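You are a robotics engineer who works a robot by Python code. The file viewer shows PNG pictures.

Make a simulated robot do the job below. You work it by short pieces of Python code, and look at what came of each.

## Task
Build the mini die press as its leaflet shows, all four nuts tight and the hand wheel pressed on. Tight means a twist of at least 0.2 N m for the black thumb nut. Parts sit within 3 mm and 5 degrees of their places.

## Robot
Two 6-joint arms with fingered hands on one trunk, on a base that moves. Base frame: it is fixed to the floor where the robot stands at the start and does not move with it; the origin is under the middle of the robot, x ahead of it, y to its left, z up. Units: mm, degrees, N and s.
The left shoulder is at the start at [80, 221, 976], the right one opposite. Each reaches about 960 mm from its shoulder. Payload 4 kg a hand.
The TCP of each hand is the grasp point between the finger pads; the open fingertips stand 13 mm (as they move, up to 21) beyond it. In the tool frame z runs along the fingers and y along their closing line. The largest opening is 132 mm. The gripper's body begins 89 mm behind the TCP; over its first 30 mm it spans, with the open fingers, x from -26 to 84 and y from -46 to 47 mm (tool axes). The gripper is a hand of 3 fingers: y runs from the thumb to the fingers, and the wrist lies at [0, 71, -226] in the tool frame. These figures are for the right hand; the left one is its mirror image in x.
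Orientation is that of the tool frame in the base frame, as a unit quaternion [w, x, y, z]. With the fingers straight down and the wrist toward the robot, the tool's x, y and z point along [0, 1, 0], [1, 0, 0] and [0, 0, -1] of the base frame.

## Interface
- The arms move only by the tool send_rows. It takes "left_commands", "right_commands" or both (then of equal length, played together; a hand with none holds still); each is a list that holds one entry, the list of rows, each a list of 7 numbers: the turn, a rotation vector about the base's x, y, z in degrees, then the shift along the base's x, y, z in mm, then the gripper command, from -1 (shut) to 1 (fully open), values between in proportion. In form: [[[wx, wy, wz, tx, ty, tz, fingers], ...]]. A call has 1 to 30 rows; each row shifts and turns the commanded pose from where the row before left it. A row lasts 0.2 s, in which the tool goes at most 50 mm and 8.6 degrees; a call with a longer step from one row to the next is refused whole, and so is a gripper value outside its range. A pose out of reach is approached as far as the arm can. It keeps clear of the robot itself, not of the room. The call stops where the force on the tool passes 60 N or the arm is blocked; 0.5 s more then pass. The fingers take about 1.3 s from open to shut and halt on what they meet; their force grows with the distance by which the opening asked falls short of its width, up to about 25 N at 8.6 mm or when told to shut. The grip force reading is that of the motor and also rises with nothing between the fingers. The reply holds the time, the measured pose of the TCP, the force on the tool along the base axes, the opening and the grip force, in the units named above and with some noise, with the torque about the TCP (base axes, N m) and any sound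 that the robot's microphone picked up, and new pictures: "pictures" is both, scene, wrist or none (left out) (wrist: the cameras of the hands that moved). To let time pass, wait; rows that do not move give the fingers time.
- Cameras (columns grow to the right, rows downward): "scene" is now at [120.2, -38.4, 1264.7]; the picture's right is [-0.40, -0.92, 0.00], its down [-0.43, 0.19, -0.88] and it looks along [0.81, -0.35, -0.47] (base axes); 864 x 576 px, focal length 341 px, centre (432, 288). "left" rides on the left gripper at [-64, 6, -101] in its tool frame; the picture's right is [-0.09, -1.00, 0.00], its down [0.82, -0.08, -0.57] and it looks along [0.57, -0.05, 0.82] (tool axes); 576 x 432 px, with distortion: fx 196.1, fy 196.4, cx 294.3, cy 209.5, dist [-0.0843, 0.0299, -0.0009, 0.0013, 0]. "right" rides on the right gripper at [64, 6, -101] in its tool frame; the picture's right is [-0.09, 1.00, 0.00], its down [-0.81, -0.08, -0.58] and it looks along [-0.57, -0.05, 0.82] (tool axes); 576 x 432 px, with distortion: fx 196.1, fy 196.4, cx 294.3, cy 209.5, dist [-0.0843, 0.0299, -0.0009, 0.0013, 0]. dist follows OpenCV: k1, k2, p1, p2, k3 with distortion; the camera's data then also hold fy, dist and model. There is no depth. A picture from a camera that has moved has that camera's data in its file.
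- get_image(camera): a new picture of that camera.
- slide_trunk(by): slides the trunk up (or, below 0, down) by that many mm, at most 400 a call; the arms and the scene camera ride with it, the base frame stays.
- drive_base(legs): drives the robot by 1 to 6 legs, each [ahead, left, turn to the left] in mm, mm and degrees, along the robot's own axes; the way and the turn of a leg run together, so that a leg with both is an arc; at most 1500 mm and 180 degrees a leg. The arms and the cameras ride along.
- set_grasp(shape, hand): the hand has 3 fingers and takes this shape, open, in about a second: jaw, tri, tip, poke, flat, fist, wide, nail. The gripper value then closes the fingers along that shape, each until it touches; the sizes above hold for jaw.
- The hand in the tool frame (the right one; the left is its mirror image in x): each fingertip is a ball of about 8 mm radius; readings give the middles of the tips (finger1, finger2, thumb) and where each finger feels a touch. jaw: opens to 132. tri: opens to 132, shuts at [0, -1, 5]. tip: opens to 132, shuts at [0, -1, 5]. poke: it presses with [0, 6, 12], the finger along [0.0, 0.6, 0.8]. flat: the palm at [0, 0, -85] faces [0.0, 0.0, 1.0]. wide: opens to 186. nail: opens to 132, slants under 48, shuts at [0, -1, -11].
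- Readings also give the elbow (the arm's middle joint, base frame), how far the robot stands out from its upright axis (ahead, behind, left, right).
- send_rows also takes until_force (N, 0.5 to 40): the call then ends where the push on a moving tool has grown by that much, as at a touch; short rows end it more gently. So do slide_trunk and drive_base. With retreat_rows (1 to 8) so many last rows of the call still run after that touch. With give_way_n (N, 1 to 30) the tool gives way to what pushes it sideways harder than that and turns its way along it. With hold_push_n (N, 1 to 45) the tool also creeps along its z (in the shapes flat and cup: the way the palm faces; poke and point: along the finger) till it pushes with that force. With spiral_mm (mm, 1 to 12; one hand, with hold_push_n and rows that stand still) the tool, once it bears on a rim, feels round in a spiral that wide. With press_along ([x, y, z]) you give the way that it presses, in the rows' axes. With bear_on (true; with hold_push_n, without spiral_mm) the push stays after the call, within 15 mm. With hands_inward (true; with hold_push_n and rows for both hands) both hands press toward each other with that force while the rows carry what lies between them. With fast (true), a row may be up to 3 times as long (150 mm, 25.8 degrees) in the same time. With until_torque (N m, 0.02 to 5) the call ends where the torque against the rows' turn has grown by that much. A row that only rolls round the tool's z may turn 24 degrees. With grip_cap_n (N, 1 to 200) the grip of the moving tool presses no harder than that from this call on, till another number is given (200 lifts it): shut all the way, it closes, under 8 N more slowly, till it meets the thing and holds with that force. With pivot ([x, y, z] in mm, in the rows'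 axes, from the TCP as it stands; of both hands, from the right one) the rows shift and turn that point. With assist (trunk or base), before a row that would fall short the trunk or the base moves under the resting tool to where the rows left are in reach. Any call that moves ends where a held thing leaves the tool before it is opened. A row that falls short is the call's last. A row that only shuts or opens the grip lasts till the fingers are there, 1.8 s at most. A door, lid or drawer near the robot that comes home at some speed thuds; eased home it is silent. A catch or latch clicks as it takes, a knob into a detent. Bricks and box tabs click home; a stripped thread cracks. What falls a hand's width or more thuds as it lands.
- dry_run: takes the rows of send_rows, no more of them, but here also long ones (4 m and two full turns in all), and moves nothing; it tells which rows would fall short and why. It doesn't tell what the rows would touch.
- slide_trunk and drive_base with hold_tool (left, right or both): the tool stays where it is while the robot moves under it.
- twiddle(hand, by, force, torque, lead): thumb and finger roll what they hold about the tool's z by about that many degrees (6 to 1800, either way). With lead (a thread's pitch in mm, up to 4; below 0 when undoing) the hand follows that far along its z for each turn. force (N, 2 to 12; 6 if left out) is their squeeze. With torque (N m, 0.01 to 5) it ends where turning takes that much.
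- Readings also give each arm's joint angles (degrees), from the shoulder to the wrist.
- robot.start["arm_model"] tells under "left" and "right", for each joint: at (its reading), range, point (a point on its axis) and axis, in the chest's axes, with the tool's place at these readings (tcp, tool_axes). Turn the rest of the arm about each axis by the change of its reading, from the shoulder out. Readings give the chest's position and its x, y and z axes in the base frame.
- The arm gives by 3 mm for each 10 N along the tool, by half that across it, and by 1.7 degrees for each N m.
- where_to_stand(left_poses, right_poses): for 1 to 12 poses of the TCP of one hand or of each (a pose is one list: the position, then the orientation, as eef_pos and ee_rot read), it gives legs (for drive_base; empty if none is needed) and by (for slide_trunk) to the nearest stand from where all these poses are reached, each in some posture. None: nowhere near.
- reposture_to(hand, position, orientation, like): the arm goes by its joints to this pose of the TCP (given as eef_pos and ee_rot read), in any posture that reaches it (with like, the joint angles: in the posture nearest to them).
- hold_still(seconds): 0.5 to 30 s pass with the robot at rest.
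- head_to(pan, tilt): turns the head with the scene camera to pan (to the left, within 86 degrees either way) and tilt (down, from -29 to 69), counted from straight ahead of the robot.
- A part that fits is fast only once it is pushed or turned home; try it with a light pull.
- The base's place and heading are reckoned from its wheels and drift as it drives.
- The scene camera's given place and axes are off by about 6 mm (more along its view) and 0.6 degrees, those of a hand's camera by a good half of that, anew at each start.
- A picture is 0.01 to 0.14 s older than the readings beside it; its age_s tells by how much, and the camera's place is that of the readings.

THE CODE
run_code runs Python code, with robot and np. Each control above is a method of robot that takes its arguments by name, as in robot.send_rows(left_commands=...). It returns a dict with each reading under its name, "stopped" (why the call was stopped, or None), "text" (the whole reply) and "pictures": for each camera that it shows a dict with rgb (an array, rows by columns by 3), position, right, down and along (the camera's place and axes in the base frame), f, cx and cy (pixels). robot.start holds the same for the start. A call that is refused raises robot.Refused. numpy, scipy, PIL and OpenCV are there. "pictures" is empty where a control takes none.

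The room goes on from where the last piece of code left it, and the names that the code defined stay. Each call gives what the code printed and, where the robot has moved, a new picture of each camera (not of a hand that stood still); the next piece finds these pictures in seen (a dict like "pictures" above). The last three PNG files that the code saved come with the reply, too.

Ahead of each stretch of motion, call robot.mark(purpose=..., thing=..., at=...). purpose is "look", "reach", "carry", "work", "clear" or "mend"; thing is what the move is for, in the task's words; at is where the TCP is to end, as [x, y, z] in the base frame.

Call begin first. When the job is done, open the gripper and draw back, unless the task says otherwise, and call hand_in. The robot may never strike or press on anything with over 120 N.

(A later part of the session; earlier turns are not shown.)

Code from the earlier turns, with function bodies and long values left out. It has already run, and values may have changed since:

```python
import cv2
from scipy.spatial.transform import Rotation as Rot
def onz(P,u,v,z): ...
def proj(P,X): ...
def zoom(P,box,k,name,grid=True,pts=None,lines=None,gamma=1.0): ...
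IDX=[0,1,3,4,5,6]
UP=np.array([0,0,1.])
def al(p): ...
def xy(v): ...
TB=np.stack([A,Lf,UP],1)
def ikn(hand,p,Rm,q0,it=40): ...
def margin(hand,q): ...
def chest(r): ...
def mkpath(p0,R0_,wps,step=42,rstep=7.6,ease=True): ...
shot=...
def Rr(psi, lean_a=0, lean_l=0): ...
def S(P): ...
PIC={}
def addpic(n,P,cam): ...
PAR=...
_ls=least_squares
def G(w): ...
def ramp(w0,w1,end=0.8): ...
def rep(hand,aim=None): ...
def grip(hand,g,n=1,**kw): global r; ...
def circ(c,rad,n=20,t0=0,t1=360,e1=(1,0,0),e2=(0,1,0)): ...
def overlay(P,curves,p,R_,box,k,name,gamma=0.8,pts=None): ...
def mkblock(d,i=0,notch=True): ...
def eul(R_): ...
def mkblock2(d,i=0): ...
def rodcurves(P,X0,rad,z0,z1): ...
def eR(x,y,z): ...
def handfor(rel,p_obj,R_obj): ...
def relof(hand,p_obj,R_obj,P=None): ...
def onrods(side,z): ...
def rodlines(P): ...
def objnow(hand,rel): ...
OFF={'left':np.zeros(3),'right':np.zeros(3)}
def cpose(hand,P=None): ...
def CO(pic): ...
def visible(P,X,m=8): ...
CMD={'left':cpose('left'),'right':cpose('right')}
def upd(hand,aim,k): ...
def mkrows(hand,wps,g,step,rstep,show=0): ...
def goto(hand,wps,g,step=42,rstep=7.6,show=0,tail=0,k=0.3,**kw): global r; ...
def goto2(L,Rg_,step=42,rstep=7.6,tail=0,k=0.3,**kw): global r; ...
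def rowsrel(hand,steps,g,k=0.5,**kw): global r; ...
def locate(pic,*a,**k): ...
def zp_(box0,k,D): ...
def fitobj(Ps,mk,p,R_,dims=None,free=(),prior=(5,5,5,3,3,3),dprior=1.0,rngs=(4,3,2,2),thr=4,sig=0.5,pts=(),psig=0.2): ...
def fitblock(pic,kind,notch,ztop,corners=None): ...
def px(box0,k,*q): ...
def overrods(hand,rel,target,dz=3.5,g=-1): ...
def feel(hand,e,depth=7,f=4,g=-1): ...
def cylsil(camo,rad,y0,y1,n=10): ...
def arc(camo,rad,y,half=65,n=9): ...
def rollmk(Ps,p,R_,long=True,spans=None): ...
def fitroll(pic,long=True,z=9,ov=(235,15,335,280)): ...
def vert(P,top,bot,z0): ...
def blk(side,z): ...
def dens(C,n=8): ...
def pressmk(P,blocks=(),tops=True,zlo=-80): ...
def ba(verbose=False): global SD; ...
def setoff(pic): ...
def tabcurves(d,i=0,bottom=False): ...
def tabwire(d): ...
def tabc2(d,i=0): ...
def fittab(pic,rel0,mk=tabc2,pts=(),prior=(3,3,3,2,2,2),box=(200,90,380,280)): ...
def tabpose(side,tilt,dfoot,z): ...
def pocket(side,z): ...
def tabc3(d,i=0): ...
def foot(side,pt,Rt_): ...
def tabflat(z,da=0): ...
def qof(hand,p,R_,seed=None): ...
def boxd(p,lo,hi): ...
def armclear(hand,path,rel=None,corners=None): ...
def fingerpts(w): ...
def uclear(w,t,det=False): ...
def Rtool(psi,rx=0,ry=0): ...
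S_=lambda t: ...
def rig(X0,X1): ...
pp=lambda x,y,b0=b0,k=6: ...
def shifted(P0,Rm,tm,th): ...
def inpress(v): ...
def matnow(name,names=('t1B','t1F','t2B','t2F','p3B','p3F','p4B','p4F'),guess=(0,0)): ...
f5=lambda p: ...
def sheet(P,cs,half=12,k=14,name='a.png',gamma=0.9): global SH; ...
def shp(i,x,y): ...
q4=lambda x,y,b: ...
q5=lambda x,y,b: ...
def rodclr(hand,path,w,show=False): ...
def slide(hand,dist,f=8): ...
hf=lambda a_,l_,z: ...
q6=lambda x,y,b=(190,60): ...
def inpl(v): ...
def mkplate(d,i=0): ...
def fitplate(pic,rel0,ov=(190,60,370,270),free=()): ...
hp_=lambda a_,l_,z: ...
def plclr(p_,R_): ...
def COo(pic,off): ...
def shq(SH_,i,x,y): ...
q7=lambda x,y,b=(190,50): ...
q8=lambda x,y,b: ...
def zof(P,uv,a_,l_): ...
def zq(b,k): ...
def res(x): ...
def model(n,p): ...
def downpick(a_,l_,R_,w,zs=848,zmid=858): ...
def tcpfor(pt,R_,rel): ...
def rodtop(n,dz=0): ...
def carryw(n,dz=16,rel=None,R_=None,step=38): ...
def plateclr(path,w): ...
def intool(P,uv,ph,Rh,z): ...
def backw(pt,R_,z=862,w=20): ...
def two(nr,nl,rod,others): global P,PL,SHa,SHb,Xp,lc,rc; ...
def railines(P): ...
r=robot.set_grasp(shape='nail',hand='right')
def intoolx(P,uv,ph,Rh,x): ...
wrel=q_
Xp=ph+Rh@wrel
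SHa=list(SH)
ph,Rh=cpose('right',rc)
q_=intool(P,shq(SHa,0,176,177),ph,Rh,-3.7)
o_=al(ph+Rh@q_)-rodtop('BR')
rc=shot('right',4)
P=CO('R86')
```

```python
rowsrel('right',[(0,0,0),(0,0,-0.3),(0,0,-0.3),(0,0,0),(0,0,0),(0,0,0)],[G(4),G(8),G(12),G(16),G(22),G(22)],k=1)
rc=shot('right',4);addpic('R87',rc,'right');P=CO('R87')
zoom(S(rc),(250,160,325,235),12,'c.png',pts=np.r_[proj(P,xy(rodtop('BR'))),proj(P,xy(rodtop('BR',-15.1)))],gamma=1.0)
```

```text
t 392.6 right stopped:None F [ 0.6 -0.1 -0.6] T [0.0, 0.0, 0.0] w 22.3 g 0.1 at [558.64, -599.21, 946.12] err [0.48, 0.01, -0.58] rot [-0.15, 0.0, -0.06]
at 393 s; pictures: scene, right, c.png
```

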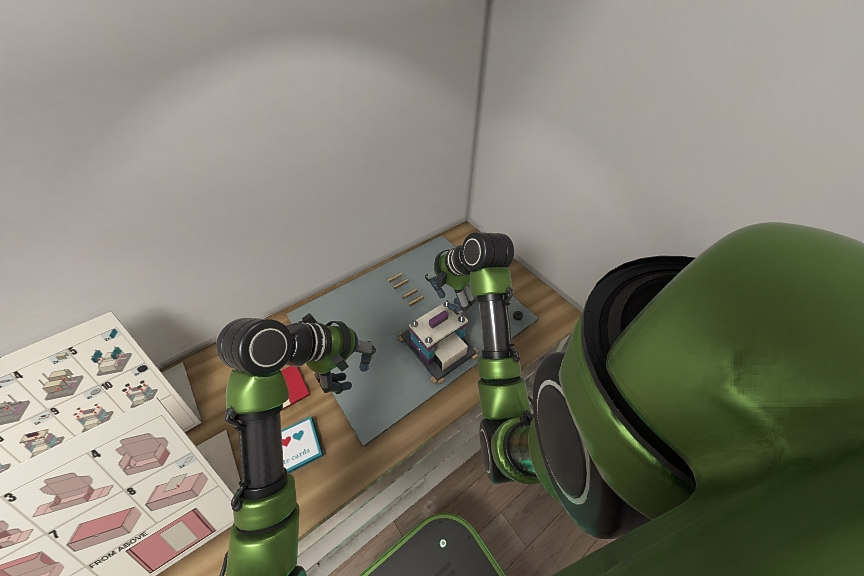

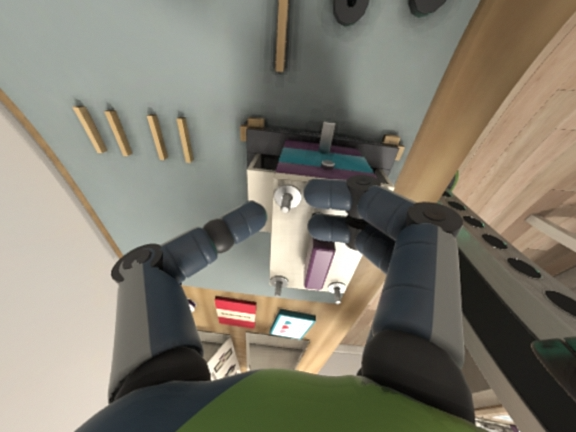

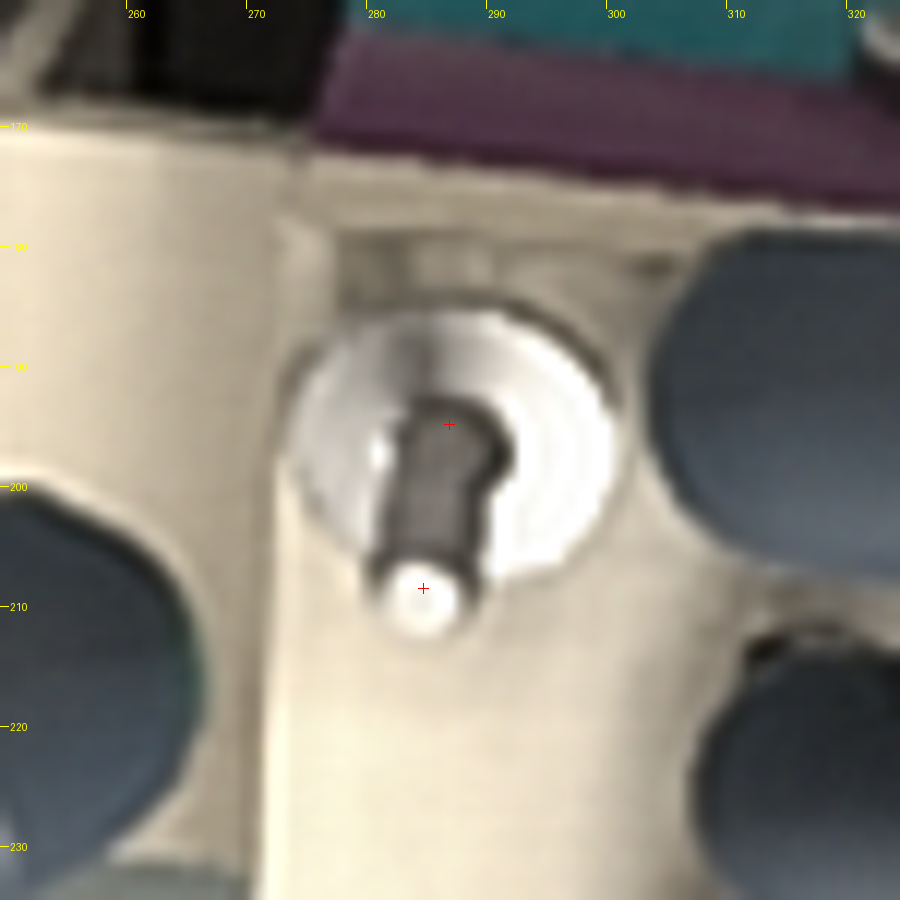

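```python
def psirange(hand,pt,da,dl,dz,psi0,seed,mg=3):
    c,Rc=chest(r);c=c+xy([da,dl,dz]);out=[]
    q0,e,ps=ikn(hand,Rc.T@(xy(pt)-c),Rc.T@Rr(psi0),seed,100)
    if e>1 or margin(hand,q0)<mg: return None,q0[IDX].round()
    for s in(-1,1):
        q=q0.copy();ps_=psi0
        while abs(ps_-psi0)<300:
            qn,e,ps=ikn(hand,Rc.T@(xy(pt)-c),Rc.T@Rr(ps_+s*3),q)
            if e>1 or margin(hand,qn)<mg:break
            q=qn;ps_+=s*3
        out.append(ps_)
    return out,q0[IDX].round()
qR=np.array(r['right_joint angles']);qL=np.array(r['left_joint angles'])
for dz in(0,100,170,225):
    print('dz',dz)
    for n in('FR','BR','FL','BL'):
        pt=rodtop(n,0)
        qm=qR.copy();qm[4]*=-1;qm[6]*=-1
        qlm=qL.copy();qlm[4]*=-1;qlm[6]*=-1
        print(n,'R',*psirange('right',pt,0,0,dz,205,qR),'Rm',psirange('right',pt,0,0,dz,120,qm)[0],'L',*psirange('left',pt,0,0,dz,80,qlm),'L+',*psirange('left',pt,0,0,dz,160,qL))
    for n in('n1','n2','n3','n4'):
        print(n,*psirange('right',model(n,PAR),0,0,dz,190,qR))
```

```text
dz 0
FR R [169, 220] [  34.    6.  125.   34. -104.  138.] Rm [90, 141] L None [ -55.   51.   50.   28.  -72. -226.] L+ None [-63.  51.  50. -28. -72. 225.]
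BR R [172, 229] [  29.   12.  116.   32. -100.  139.] Rm [87, 144] L None [ -51.   62.   28.   32.  -65. -236.] L+ None [-59.  59.  35. -27. -63. 225.]
FL R [181, 232] [ 19.  -1. 132.  27. -99. 148.] Rm [105, 156] L None [ -50.   36.   77.   30.  -86. -225.] L+ None [-59.  35.  80. -24. -82. 215.]
BL R [184, 238] [ 16.   7. 123.  25. -97. 149.] Rm [102, 156] L None [ -46.   42.   66.   32.  -83. -230.] L+ None [-54.  40.  71. -22. -77. 213.]
n1 [154, 241] [ 42.  10.  99.  31. -83. 131.]
n2 [148, 241] [ 48.  17.  90.  33. -84. 125.]
n3 [151, 232] [ 49.   5. 105.  34. -87. 126.]
n4 [145, 229] [ 54.  12.  96.  35. -89. 121.]
dz 100
FR R [166, 241] [ 34.  -1. 114.  33. -89. 128.] Rm [66, 144] L None [ -55.   54.   27.   33.  -55. -238.] L+ None [-63.  54.  28. -33. -55. 236.]
BR R [169, 250] [ 29.   6. 106.  32. -86. 131.] Rm [66, 147] L None [ -51.   58.   20.   33.  -55. -241.] L+ None [-59.  61.  15. -31. -47. 234.]
FL R [178, 253] [ 19.  -8. 121.  27. -83. 140.] Rm [84, 159] L None [ -50.   33.   66.   31.  -73. -232.] L+ None [-59.  32.  68. -26. -69. 222.]
BL R [181, 259] [ 16.   0. 113.  25. -81. 142.] Rm [81, 159] L None [ -46.   41.   52.   33.  -70. -239.] L+ None [-54.  37.  58. -24. -63. 219.]
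n1 [154, 268] [ 42.   9.  84.  33. -69. 122.]
n2 [148, 283] [ 48.  16.  74.  36. -70. 115.]
n3 [148, 256] [ 49.   4.  90.  35. -74. 117.]
n4 [142, 259] [ 54.  11.  81.  37. -75. 111.]
dz 170
FR R [163, 256] [ 34.  -3. 104.  34. -80. 121.] Rm [54, 144] L None [ -55.   51.   23.   33.  -48. -240.] L+ None [-63.  52.  21. -33. -47. 240.]
BR R [169, 265] [ 29.   4.  96.  33. -76. 125.] Rm [51, 147] L None [ -51.   54.   20.   33.  -49. -242.] L+ None [-59.  57.  12. -36. -39. 241.]
FL R [178, 268] [ 19. -10. 111.  28. -72. 134.] Rm [69, 159] L None [ -50.   34.   52.   34.  -62. -239.] L+ None [-59.  32.  56. -29. -58. 228.]
BL R [181, 274] [ 16.  -2. 103.  27. -71. 137.] Rm [66, 159] L None [ -46.   45.   33.   38.  -58. -249.] L+ None [-54.  40.  43. -28. -51. 226.]
n1 [151, 490] [ 42.  11.  69.  37. -59. 114.]
n2 [145, 253] [ 48.  19.  58.  39. -60. 106.]
n3 [145, 313] [ 49.   6.  76.  38. -64. 109.]
n4 [142, 484] [ 54.  13.  66.  40. -65. 103.]
dz 225
FR R [163, 271] [ 34.  -3.  95.  35. -72. 116.] Rm [39, 147] L None [ -55.   49.   20.   32.  -43. -240.] L+ None [-63.  49.  19. -32. -42. 240.]
BR R [166, 280] [ 29.   4.  87.  34. -69. 119.] Rm [33, 150] L None [ -51.   51.   17.   31.  -44. -243.] L+ None [-59.  55.   9. -32. -34. 237.]
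FL R [178, 283] [ 19. -10. 102.  30. -64. 129.] Rm [54, 159] L None [ -50.   39.   35.   39.  -52. -248.] L+ None [-59.  36.  40. -33. -48. 236.]
BL R [178, 289] [ 16.  -2.  94.  28. -63. 132.] Rm [51, 162] L None [ -46.   58.   -2.   49.  -40. -267.] L+ None [-54.  52.   8. -42. -33. 244.]
n1 [151, 247] [ 42.  15.  53.  42. -50. 105.]
n2 [145, 211] [ 48.  25.  37.  46. -49.  95.]
n3 [145, 283] [ 49.   9.  62.  42. -56. 101.]
n4 [139, 235] [ 54.  18.  49.  44. -56.  94.]
at 393 s; pictures: none, as the robot has not moved
```

```python
n1=model('n1',PAR);Rp=Rr(228);NREL=np.array([0,2.2,0.])
tg=tcpfor([n1[0],n1[1],888],Rp,NREL)
CMD['right']=cpose('right');p0_,R0_=CMD['right'];a0=al(p0_)
wps=[(xy(a0+[0,-1,18]),R0_),(xy([550,-650,968]),Rr(202)),(xy([538,-702,935]),Rr(218)),tg]
path=mkpath(p0_,R0_,wps,19);rodclr('right',path,30);plateclr(path,30)
robot.mark(purpose='reach',thing='thumb nut',at=(tg[0]-[0,0,44]).tolist())
goto('right',wps,G(22),step=38,k=0.6)
r=robot.slide_trunk(by=190,hold_tool='both');rep('right');rep('left');print(r['right_joint angles'],r['left_joint angles'],r['chest position'])
CMD['right']=cpose('right');CMD['left']=cpose('left')
```

```text
rod clearance [10, 11, 17, 29, 43, 54, 61, 61, 61, 61, 60]
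press clearance [4, 15, 19, 29, 40, 51, 61, 59, 55, 53, 52]
rows 7 min margin 6 max joint step 9
t 394.6 right stopped:None F [ 0.7 -0.4 -0.9] T [-0.04, -0.0, -0.02] w 22.4 g 0.1 at [532.59, -710.6, 888.15] err [-0.59, 1.97, 0.15] rot [0.0, -0.22, 0.18]
t 397.9 right stopped:None F [-0.4 -0.1 -0.2] T [-0.02, -0.02, -0.01] w 22.4 g 0.1 at [532.9, -712.98, 885.89]
t 397.9 left stopped:None F [0.5 0.5 0.6] T [0.0, 0.0, -0.01] w 26.9 g 0.0 at [497.68, -320.7, 997.64]
[44.2, 17.2, 0.0, 64.7, 40.3, -85.1, 82.5] [-32.2, 5.8, 0.0, 95.8, 41.6, -74.3, 120.9] [131.5, -172.8, 1548.1]
at 398 s; pictures: scene, right
```

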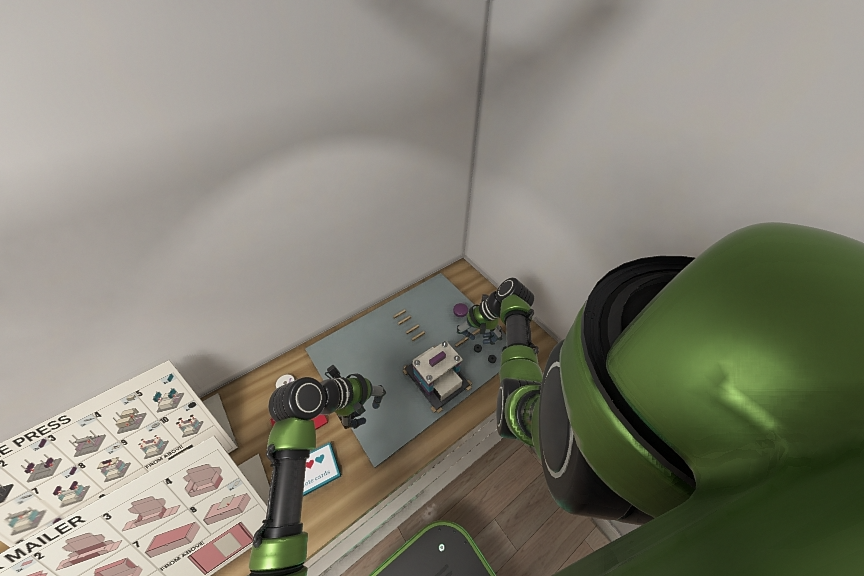

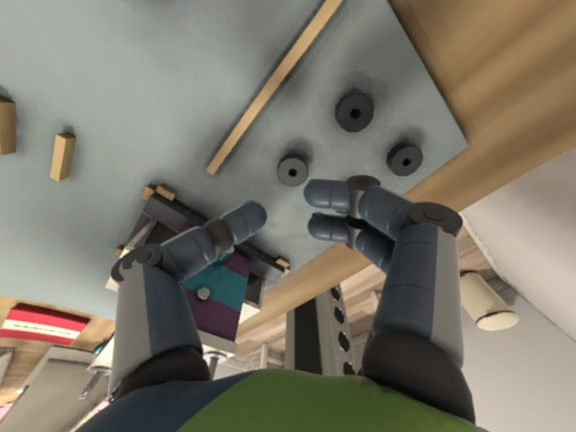

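```python
rc=shot('right',4);addpic('R88',rc,'right');P=CO('R88')
def nutfind(P,n,rad=2.9):
    x=xy(model(n,PAR));uv=proj(P,x)[0];rp=rad*P['f']/((x-P['position'])@P['along']);g=P['rgb'].astype(float).mean(2)
    u0,v0=int(round(uv[0])),int(round(uv[1]));h=int(rp*2.2)+2;sub=cv2.GaussianBlur(g,(0,0),rp*0.4)[v0-h:v0+h+1,u0-h:u0+h+1]
    j,i=np.unravel_index(sub.argmin(),sub.shape);u0+=i-h;v0+=j-h;h=int(rp*1.6)+1
    sub=g[v0-h:v0+h+1,u0-h:u0+h+1];bg=np.percentile(sub,75);w=np.clip(bg-sub-0.25*(bg-sub.min()),0,0.35*(bg-sub.min()))
    yy,xx=np.mgrid[-h:h+1,-h:h+1];return (n,u0+(w*xx).sum()/w.sum(),v0+(w*yy).sum()/w.sum())
ex=[nutfind(P,n) for n in('n1','n2','n4')];print(ex)
P=locate('R88',[],extra=ex,zprior=2)
r=robot.set_grasp(shape='tip',hand='right');CMD['right']=cpose('right')
goto('right',[tcpfor([n1[0],n1[1],872],Rp,NREL),tcpfor([n1[0],n1[1],856],Rp,NREL)],ramp(132,38,0.75),step=6,k=0.7)
rc=shot('right',4);addpic('R89',rc,'right');P=CO('R89');ph,Rh=cpose('right',rc)
ex=[nutfind(P,n) for n in('n1','n2')];print(ex)
zoom(S(rc),(220,90,420,250),5,'a.png',pts=[e[1:] for e in ex]+[proj(P,ph+Rh@np.array(t_))[0] for t_ in r['right_fingertips']],gamma=0.6)
P=locate('R89',[],extra=ex,zprior=1);ph,Rh=cpose('right',rc);print(Rh.T@(xy(n1)-ph))
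```

```text
[('n1', np.float64(292.27393497252996), np.float64(172.3231333873728)), ('n2', np.float64(354.99962102071754), np.float64(113.21841839312785)), ('n4', np.float64(406.1099373946078), np.float64(161.73961583935807))]
locate R88 d [1.17, 0.54, 1.51] OFF [1.72, 0.92, 0.32] res [-0.0, 0.5, -0.1, 0.0, 0.1, -0.7]
rows 7 min margin 31 max joint step 2
t 400.8 right stopped:None F [ 0.7  0.2 -0.5] T [-0.01, -0.02, 0.0] w 38.0 g 0.2 at [533.97, -710.93, 856.8] err [0.79, 1.64, 0.8] rot [0.19, 0.16, 0.09]
[('n1', np.float64(292.0845576619273), np.float64(190.93953396524486)), ('n2', np.float64(370.1019978969506), np.float64(121.75499474237644))]
locate R89 d [0.0, -1.07, 0.12] OFF [1.73, -0.15, 0.44] res [0.2, 0.3, -0.2, -0.2]
[-0.2  3.2 13.2]
at 401 s; pictures: scene, right, a.png
```

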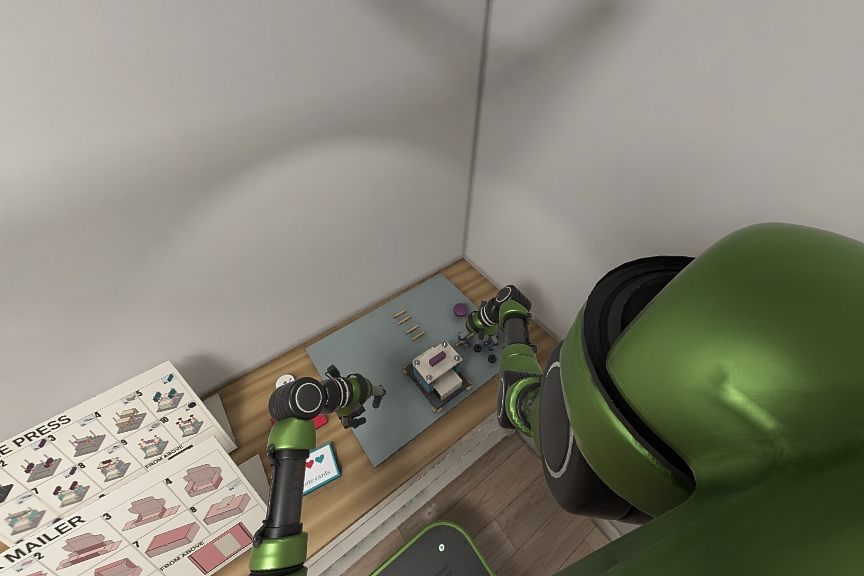

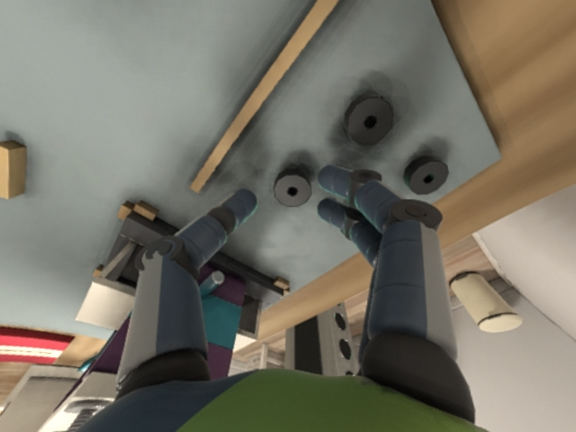

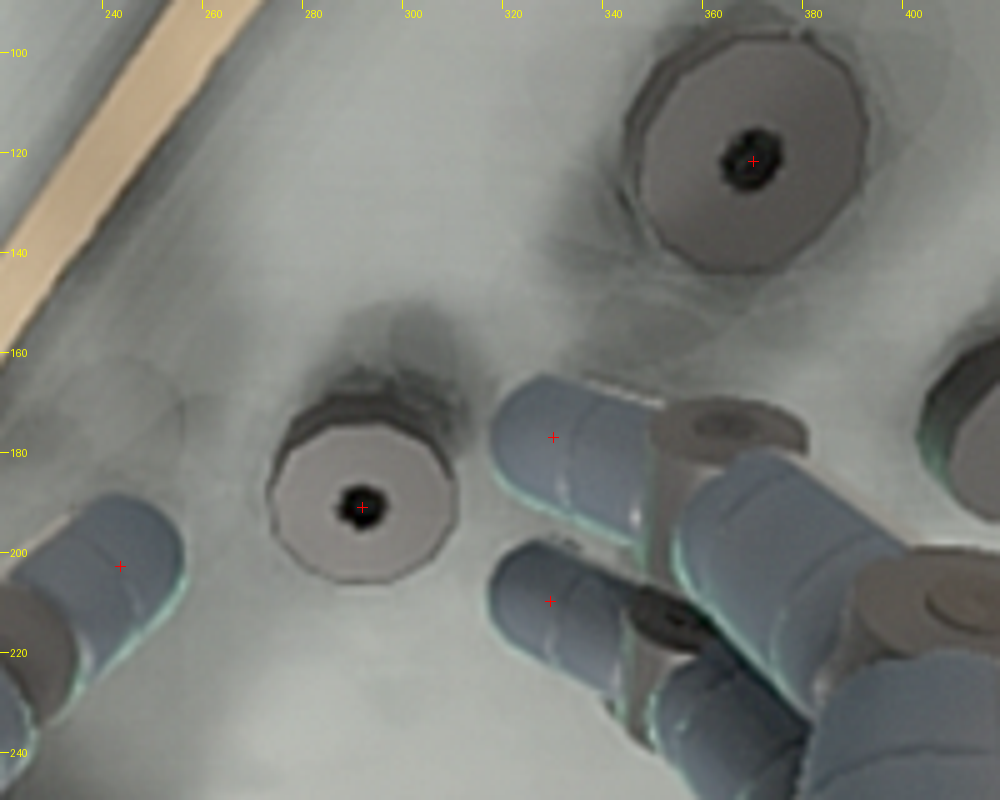

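```python
CMD['right']=cpose('right');c_=al(tcpfor([n1[0],n1[1],844],Rp,NREL)[0])-al(CMD['right'][0]);print(c_)
rowsrel('right',[(c_[0]*.6,c_[1]*.6,-4),(c_[0]*.4,c_[1]*.4,-4),(0,0,-2.5),(0,0,-1.5),(0,0,-1.2)],G(36),until_force=2,k=1)
grip('right',-1,n=3,grip_cap_n=10)
rc=shot('right',4);addpic('R90',rc,'right');P=CO('R90');ph,Rh=cpose('right',rc)
zoom(S(rc),(245,160,335,245),10,'a.png',pts=[proj(P,ph+Rh@np.array(t_))[0] for t_ in r['right_fingertips']]+[proj(P,xy(n1))[0]],gamma=0.6)
```

```text
[ -0.8  -0.6 -12.9]
t 402.3 right stopped:None F [ 0.5 -0.7  1.4] T [-0.0, -0.04, 0.0] w 36.9 g 0.1 at [533.38, -713.84, 842.92] err [0.2, -1.26, -0.79] rot [0.05, -0.04, -0.07]
  > right_touch: [-, -, [2.9, -29.4, 14.9]]
t 404.0 right stopped:None F [-0.2  0.1  0.1] T [-0.03, 0.03, -0.03] w 18.3 g 10.0 at [533.08, -713.6, 842.73]
  > right_touch: [[9.0, 13.5, 5.0], [-8.4, 11.5, 4.8], [2.1, -9.9, 4.8]]
  tips [[12.1, 18.1, 5.5], [-12.2, 16.7, 4.9], [0.3, -15.8, 2.6]]
at 404 s; pictures: scene, right, a.png
```

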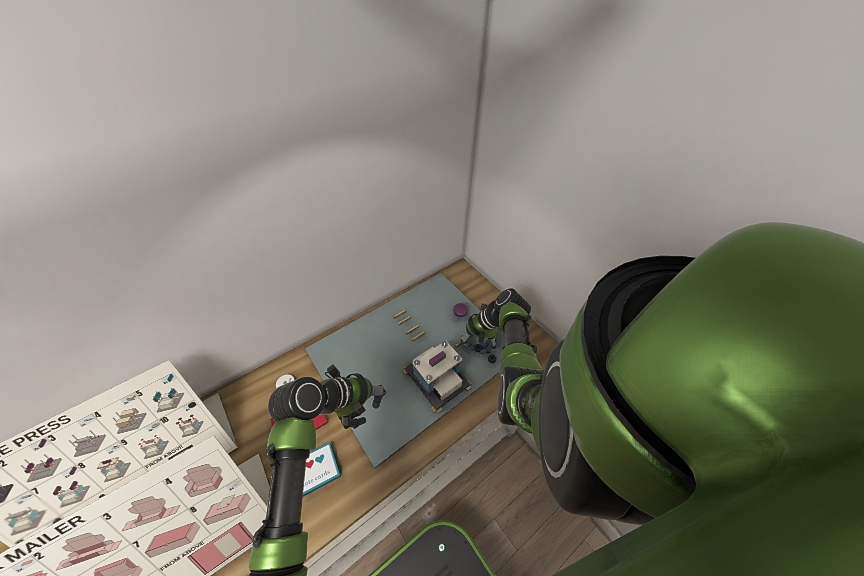

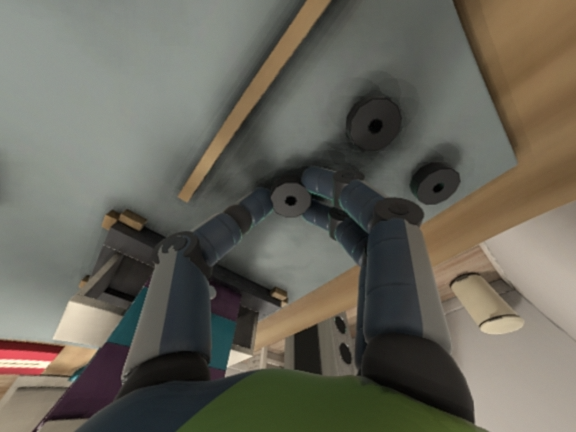

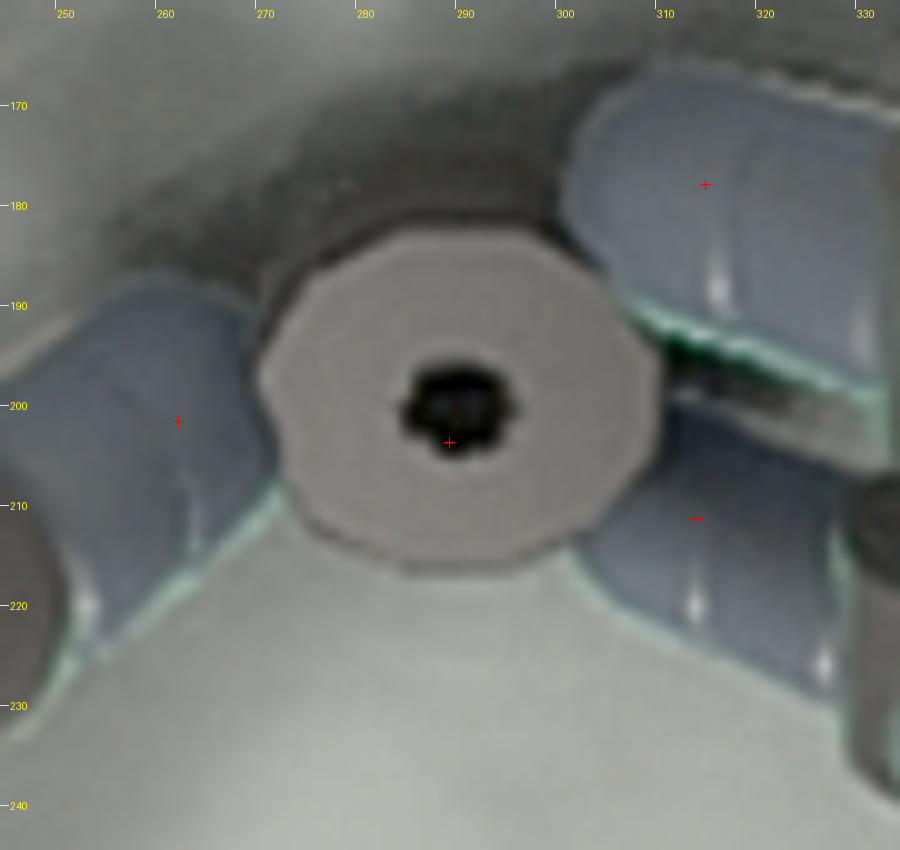

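```python
P=locate('R90',[],extra=[nutfind(P,n) for n in('n2','n4')],zprior=1);ph,Rh=cpose('right',rc)
uv=zq((245,160),10)(458,405);X=onz(P,*uv,843.7);nrel=Rh.T@(X-ph);print(al(ph),al(X),nrel)
NB=nrel+[0,0,13.6]
R262=Rr(262);Rn=R262@Rp.T@Rh;print(eul(Rn))
CMD['right']=cpose('right');p0_,R0_=CMD['right'];a0=al(p0_)
tg=tcpfor(rodtop('BR',10),Rn,NB)
wps=[(xy(a0+[0,0,18]),R0_),(xy([540,-695,925]),Rr(238)),(xy([552,-645,978]),Rr(254)),(xy(al(tg[0])+[0,-8,5]),Rn),tg]
path=mkpath(p0_,R0_,wps,19);rodclr('right',path,20);plateclr(path,20)
robot.mark(purpose='carry',thing='thumb nut',at=(tg[0]-[0,0,12]).tolist())
goto('right',wps,-1,step=34,k=0.6)
rc=shot('right',4);addpic('R91',rc,'right');P=CO('R91');ph,Rh=cpose('right',rc);print(al(ph+Rh@NB)-rodtop('BR'))
zoom(S(rc),(130,130,380,330),4,'a.png',pts=[proj(P,xy(rodtop(n)))[0] for n in('BR','FR','BL','FL')],gamma=0.8)
```

```text
locate R90 d [-1.37, 0.48, -0.5] OFF [0.36, 0.33, -0.06] res [-0.1, 0.3, 0.2, -0.6]
[ 531.7 -713.1  842.2] [ 532.  -716.4  843.7] [ 2.4  2.2 -1.5]
[-179.95, 0.26, -7.96]
rod clearance [64, 63, 58, 52, 45, 40, 40, 36, 32, 19, 11, 15, 13]
press clearance [41, 49, 50, 44, 42, 44, 46, 39, 36, 31, 30, 22, 17]
rows 8 min margin 4 max joint step 7
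t 406.1 right stopped:None F [-0.2 -0.9  0.2] T [-0.05, 0.01, -0.01] w 18.9 g 10.2 at [556.72, -596.44, 977.5] err [-0.74, 0.15, 2.64] rot [-0.18, -0.17, -0.07]
  > right_touch: [[8.9, 13.0, 5.4], [-8.8, 10.9, 4.6], [2.5, -9.9, 3.7]]
[-0.7  0.1 12.7]
at 406 s; pictures: scene, right, a.png
```

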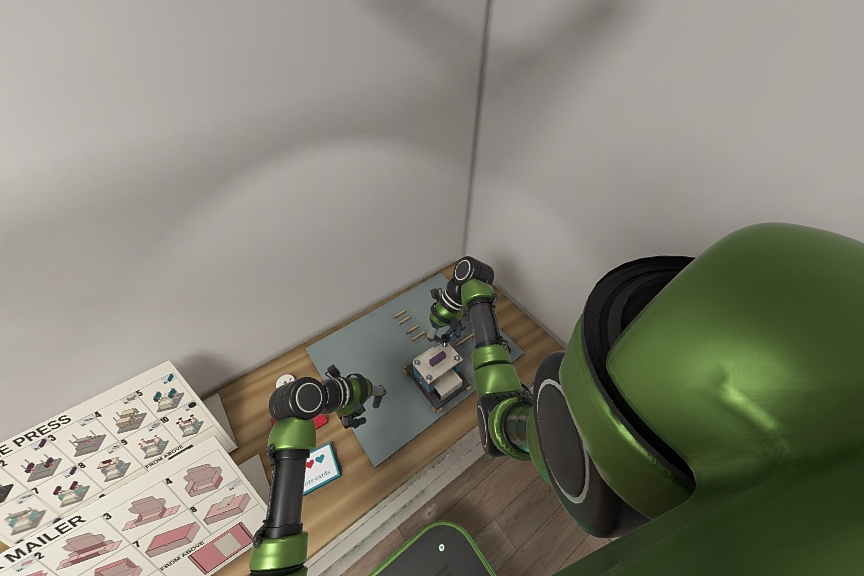

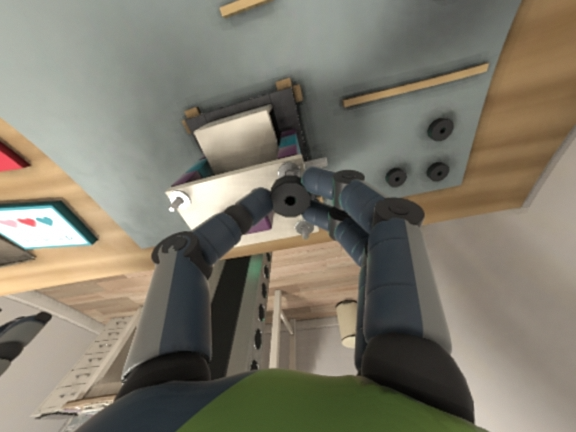

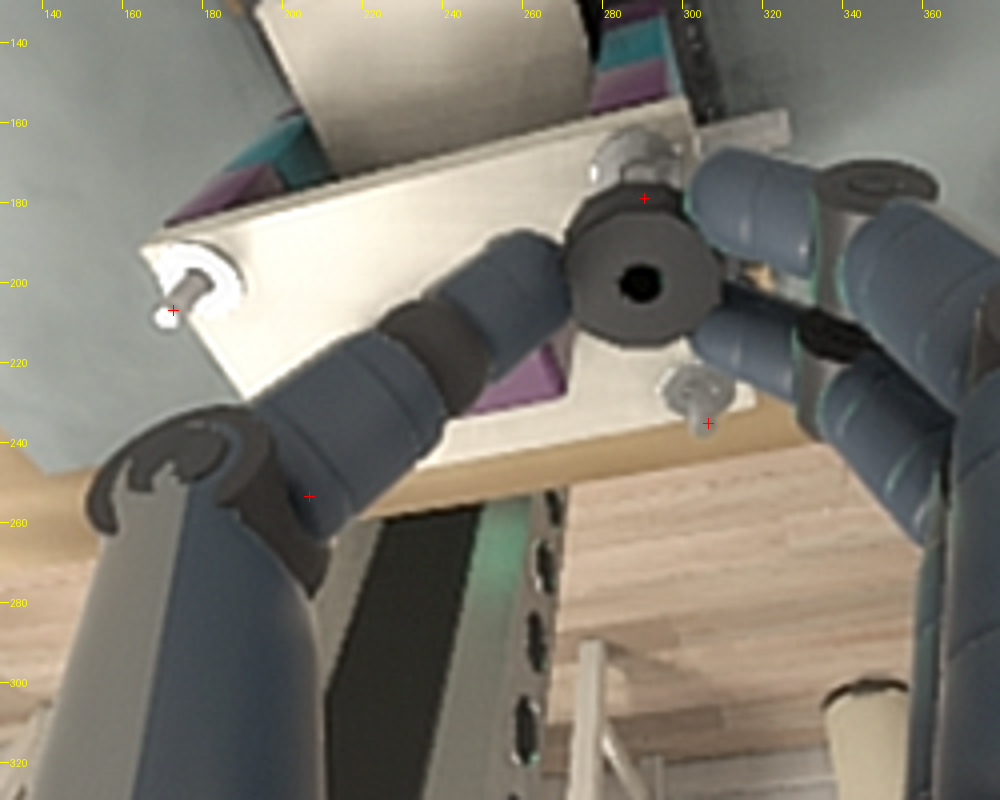

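```python
ex=[nutfind(P,n) for n in('n2','n3','n4')]
sheet(rc,[proj(P,xy(rodtop(n)))[0] for n in('BL','FR')]+[proj(P,xy(rodtop('BR',-15.1)))[0],(290,200)],half=24,k=8,name='a.png',gamma=1.1);SHa=list(SH)
z_=zq((130,130),4)
P=locate('R91',[],extra=ex+[('topBL',*z_(166,318)),('topFR',*z_(703,425))],zprior=2);ph,Rh=cpose('right',rc)
for z in(-0.5,0.7,1.5):
    q_=intool(P,z_(641,284),ph,Rh,z);print(q_,al(ph+Rh@(q_+[0,0,13.6]))-rodtop('BR'))
lc=shot('left',4);addpic('L58',lc,'left');PL=CO('L58');print(proj(PL,ph))
zoom(S(lc),(420,60,576,220),6,'b.png',pts=[proj(PL,xy(rodtop(n)))[0] for n in('BR','FR','BL','FL')])
```

```text
locate R91 d [0.56, -1.1, -1.74] OFF [0.92, -0.77, -1.8] res [-0.1, -0.9, -0.5, -0.3, -0.2, -1.0, 0.1, 0.3, 0.5, 1.7]
[ 1.4  1.8 -0.5] [-1.  -0.4  9.9]
[0.7 1.7 0.7] [-1.8 -0.2  8.7]
[0.2 1.6 1.5] [-2.3 -0.1  7.9]
[[659.8 116.4]]
at 406 s; pictures: a.png, b.png
```

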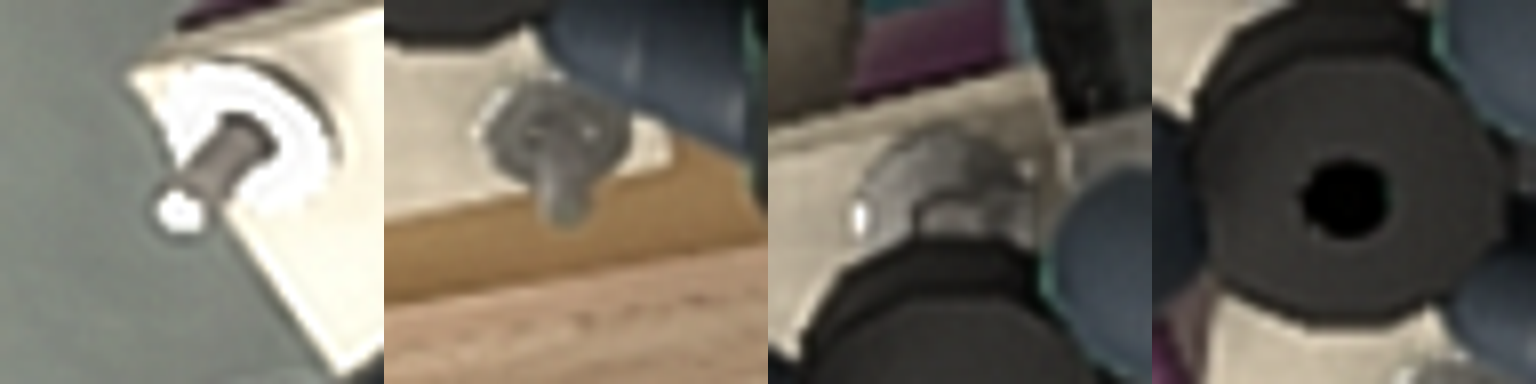

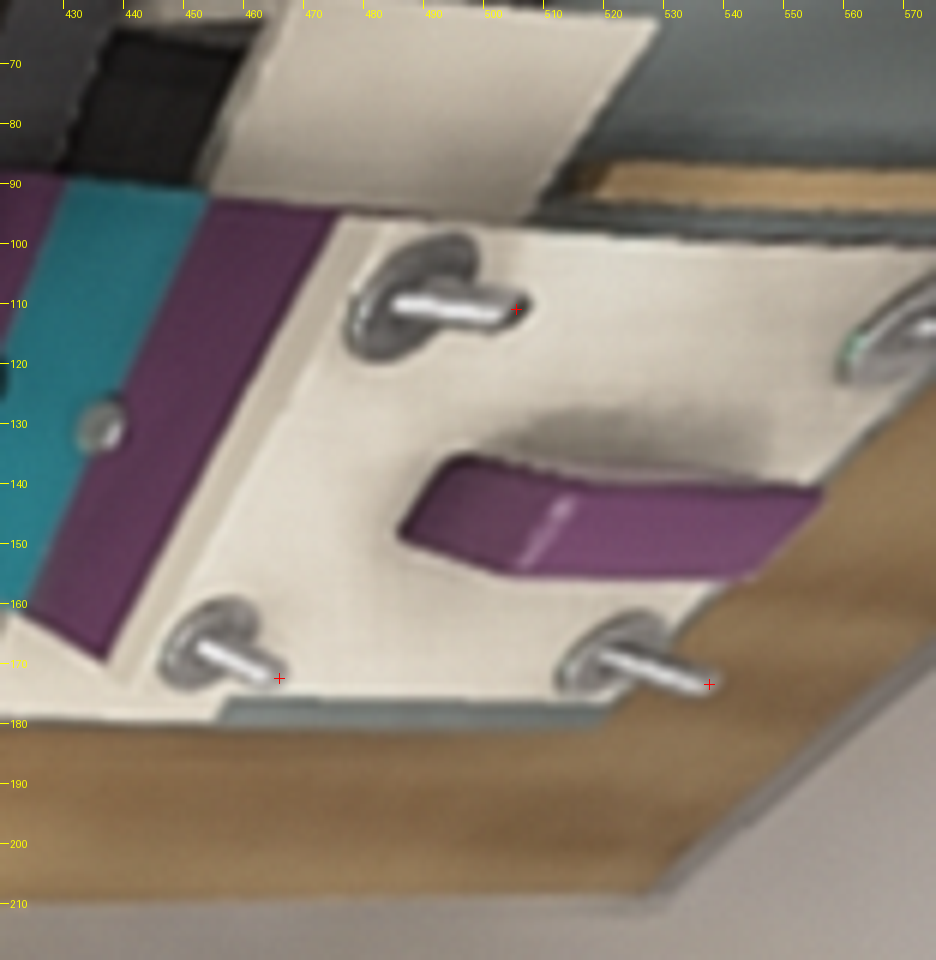

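```python
def locate2(pic,obs,zprior=1.5,rprior=0.25,apply=True):
    P0_,hand=PIC[pic];Pc=CO(pic);X=np.array([xy(o[0]) for o in obs]);U=np.array([o[1] for o in obs],float);ph,Rh=cpose(hand,P0_)
    def cam(t):
        Q=dict(Pc);dR=Rot.from_rotvec(np.radians(t[3:])).as_matrix();Q['position']=ph+t[:3]+dR@(Pc['position']-ph)
        for k in('right','down','along'):Q[k]=dR@Pc[k]
        return Q
    so=_ls(lambda t:np.r_[(proj(cam(t),X)-U).ravel()/0.35,t[:3]/np.array([3,3,zprior]),t[3:]/rprior],np.zeros(6),loss='soft_l1')
    if apply: OFF[hand]=OFF[hand]+so.x[:3];CMD[hand]=(CMD[hand][0]+so.x[:3],CMD[hand][1])
    print('locate2',pic,'d',al(so.x[:3]).round(2).tolist(),'rot',al(so.x[3:]).round(2).tolist(),'OFF',al(OFF[hand]).round(2).tolist(),'res',(so.fun[:-6]*0.35).round(1).tolist())
    return CO(pic)
obs=[(rodtop('BL'),shq(SHa,0,180,211)),(rodtop('FR'),shq(SHa,1,563,210)),(rodtop('BR',-15.1),shq(SHa,2,948,220)),(rodtop('FR',-15.1),shq(SHa,1,557,133)),(rodtop('BL',-15.1),shq(SHa,0,245,140))]+[(model(e[0],PAR),e[1:]) for e in ex]
P=locate2('R91',obs);ph,Rh=cpose('right',rc)
for z in(-0.5,0.7,1.5):
    q_=intool(P,shq(SHa,3,1345,198),ph,Rh,z);print(q_,al(ph+Rh@(q_+[0,0,13.6]))-rodtop('BR'))
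```

```text
locate2 R91 d [0.33, -0.74, -0.06] rot [0.24, -0.08, 0.06] OFF [1.25, -1.51, -1.86] res [-0.2, 0.5, 0.2, 1.2, -0.1, -0.1, 0.1, -0.4, 0.4, -0.8, 0.1, -0.1, -0.5, 0.4, -0.0, -0.2]
[ 1.6  1.7 -0.5] [-0.5 -1.1  9.9]
[0.9 1.6 0.7] [-1.2 -0.9  8.7]
[0.4 1.6 1.5] [-1.7 -0.8  7.9]
at 406 s; pictures: none, as the robot has not moved
```

```python
NB=np.array([1.0,1.7,14.2]);CMD['right']=cpose('right')
rowsrel('right',[(0.7,0.6,-3),(0.4,0.3,-2.5)]+[(0,0,-1.5)]*10,-1,until_force=3,k=1)
def lookn(name,rod,others,half=24,k=8):
    global rc,P,ph,Rh,SHa
    rc=shot('right',4);addpic(name,rc,'right');P=CO(name);ph,Rh=cpose('right',rc);print('nut bottom - tip',al(ph+Rh@NB)-rodtop(rod))
    sheet(rc,[np.clip(proj(P,xy(rodtop(n)))[0],half,550) for n in others]+[(290,198)],half=half,k=k,name='a.png',gamma=0.8);SHa=list(SH)
lookn('R92','BR',('BL','FR'))
```

```text
t 409.3 right stopped:stopped in row 12 (right hand): the force on the tool changed by as much as was asked; the commanded pose now lies on the row's line, as far along as the tool got F [-2.8  0.5  0.4] T [-0.02, -0.0, 0.01] w 19.0 g 9.8 at [559.21, -597.85, 955.16] err [0.5, -0.47, -0.04] rot [0.09, -0.06, 0.03]
  > right_touch: [[9.0, 13.0, 5.3], [-8.8, 10.9, 4.9], [2.7, -10.2, 4.2]]
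  > stopped in row 12 (right hand): the force on the tool changed by as much as was asked; the commanded pose now lies on the row's line, as far along as the tool got
nut bottom - tip [  0.5  -0.6 -11.8]
at 409 s; pictures: scene, right, a.png
```

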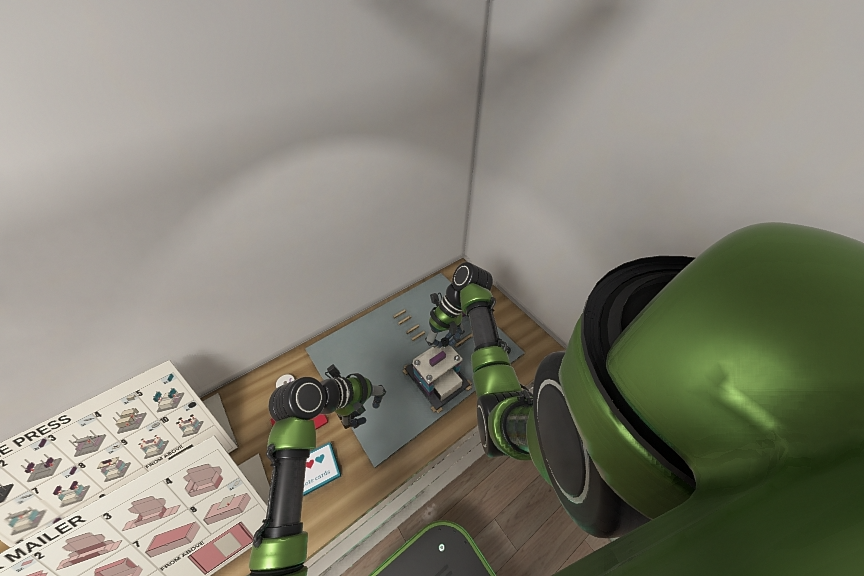

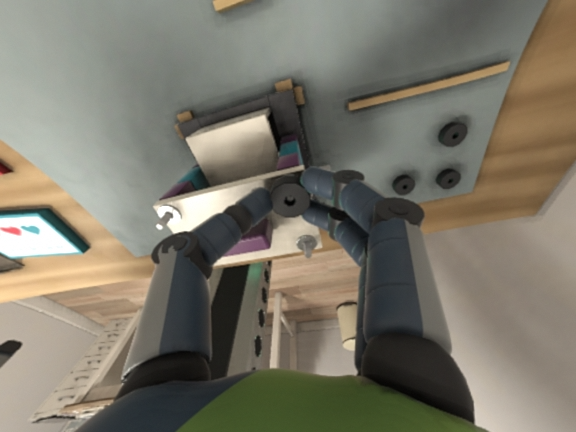

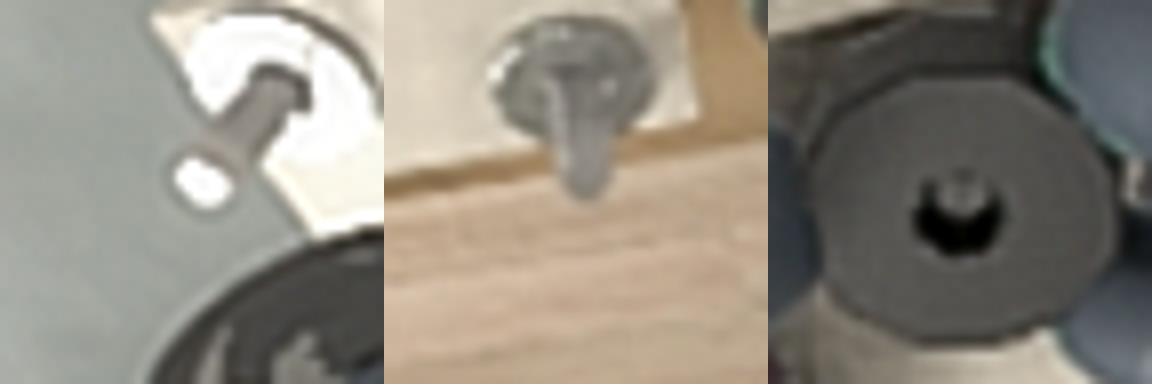

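```python
P=locate2('R92',[(rodtop('BL'),shq(SHa,0,204,183)),(rodtop('FR'),shq(SHa,1,584,186)),(rodtop('FR',-15.1),shq(SHa,1,572,80)),(rodtop('BL',-15.1),shq(SHa,0,280,90))]+[(model(e[0],PAR),e[1:]) for e in [nutfind(P,n) for n in('n2','n3','n4')]])
ph,Rh=cpose('right',rc);print(al(ph+Rh@NB)-rodtop('BR'))
CMD['right']=cpose('right')
rowsrel('right',[(-0.7,0.1,-0.5)]+[(0,0,-1.0)]*6,-1,until_force=4,k=1)
lookn('R93','BR',('BL','FR'))
```

```text
locate2 R92 d [-0.75, 0.2, 0.39] rot [0.3, -0.09, -0.09] OFF [0.5, -1.31, -1.46] res [-0.3, 0.0, -0.1, 0.7, 0.4, 0.3, 0.7, -0.9, 0.1, -0.4, -0.5, 0.3, -0.2, -0.2]
[ -0.3  -0.4 -11.4]
t 410.7 right stopped:stopped in row 5 (right hand): the force on the tool changed by as much as was asked; the commanded pose now lies on the row's line, as far along as the tool got F [-1.4 -0.3  0.8] T [-0.01, -0.01, 0.02] w 19.1 g 9.9 at [558.37, -597.62, 955.46] err [0.61, -0.06, 6.4] rot [0.01, -0.0, 0.01]
  > right_touch: [[8.4, 11.7, 4.6], [-9.4, 10.6, 5.5], [2.1, -10.1, 4.2]]
  > stopped in row 5 (right hand): the force on the tool changed by as much as was asked; the commanded pose now lies on the row's line, as far along as the tool got
nut bottom - tip [ -0.3  -0.3 -11.5]
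at 411 s; pictures: scene, a.png
```

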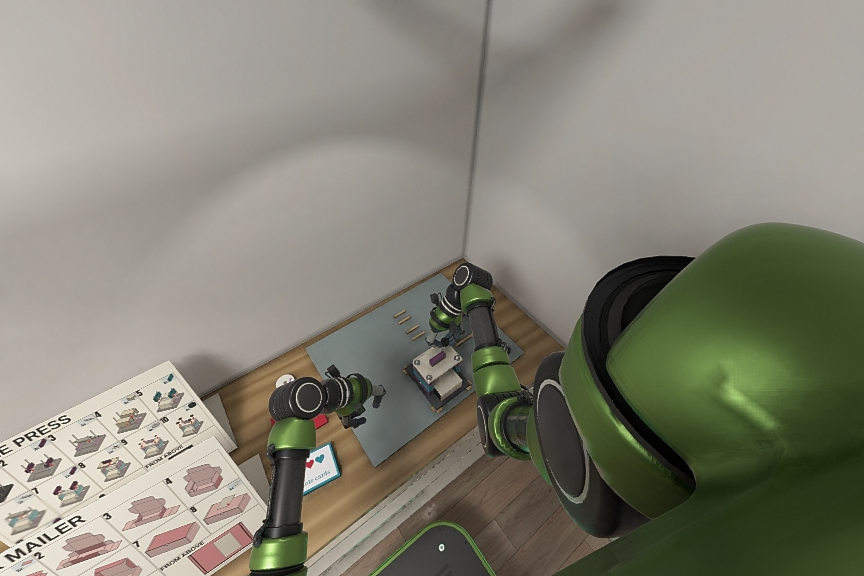

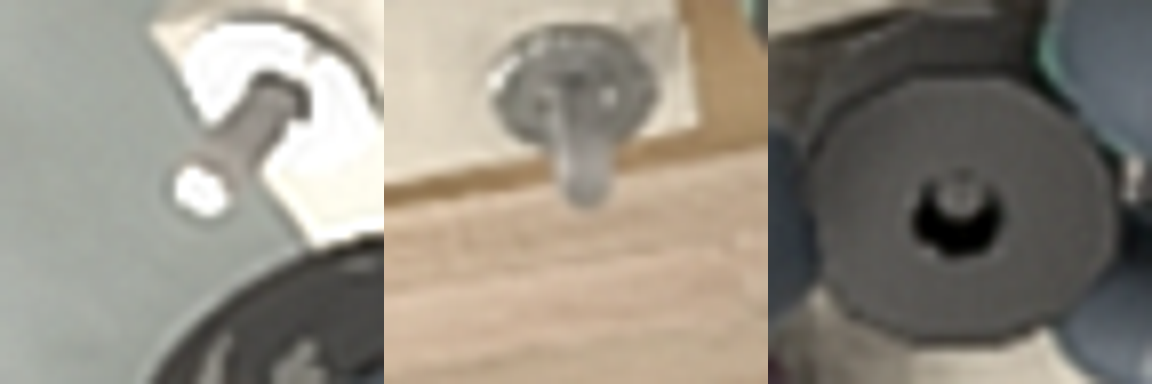

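```python
print([l for l in r['text'].split('\n') if 'allow' in l])
robot.mark(purpose='work',thing='thumb nut',at=cpose('right')[0].tolist())
def psi_of(R_): y=TB.T@R_[:,1];return np.degrees(np.arctan2(y[1],y[0]))%360
def turnrows(deg,per,g):
    n=int(np.ceil(abs(deg)/per));z=cpose('right')[1][:,2];return [[*map(float,-UP*0+np.array([0,0,-1.])*deg/n),0,0,0,g] for _ in range(n)]
def piv(): p_,R_=cpose('right');return (R_@np.array([NB[0],NB[1],4.])).tolist()
def srep():
    rep('right');p_,R_=cpose('right');CMD['right']=(p_,R_);print('  psi %.1f'%psi_of(R_),'axis',al(p_+R_@NB).round(2),'q',r['right_joint angles'])
r=robot.send_rows(right_commands=[turnrows(78,8.6,-1)],pivot=piv(),hold_push_n=3,until_torque=0.25);srep()
rc=shot('right',4);addpic('R94',rc,'right');P=CO('R94');zoom(S(rc),(240,160,400,290),6,'a.png',gamma=0.8)
```

```text
["right joints allow a turn about the tool's z of: [90.0, -10.0]"]
t 413.3 right stopped:None F [ 2.5 -1.   2.5] T [0.0, -0.02, 0.02] w 18.9 g 10.5 at [561.51, -597.71, 954.39]
  > right_touch: [[10.5, 12.5, 3.9], [-7.8, 10.2, 3.8], [2.1, -11.1, 3.5]]
  psi 183.9 axis [ 559.9 -598.8  940.2] q [26.3, 1.0, 0.0, 96.8, 21.7, -63.6, 145.7]
at 413 s; pictures: scene, right, a.png
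```

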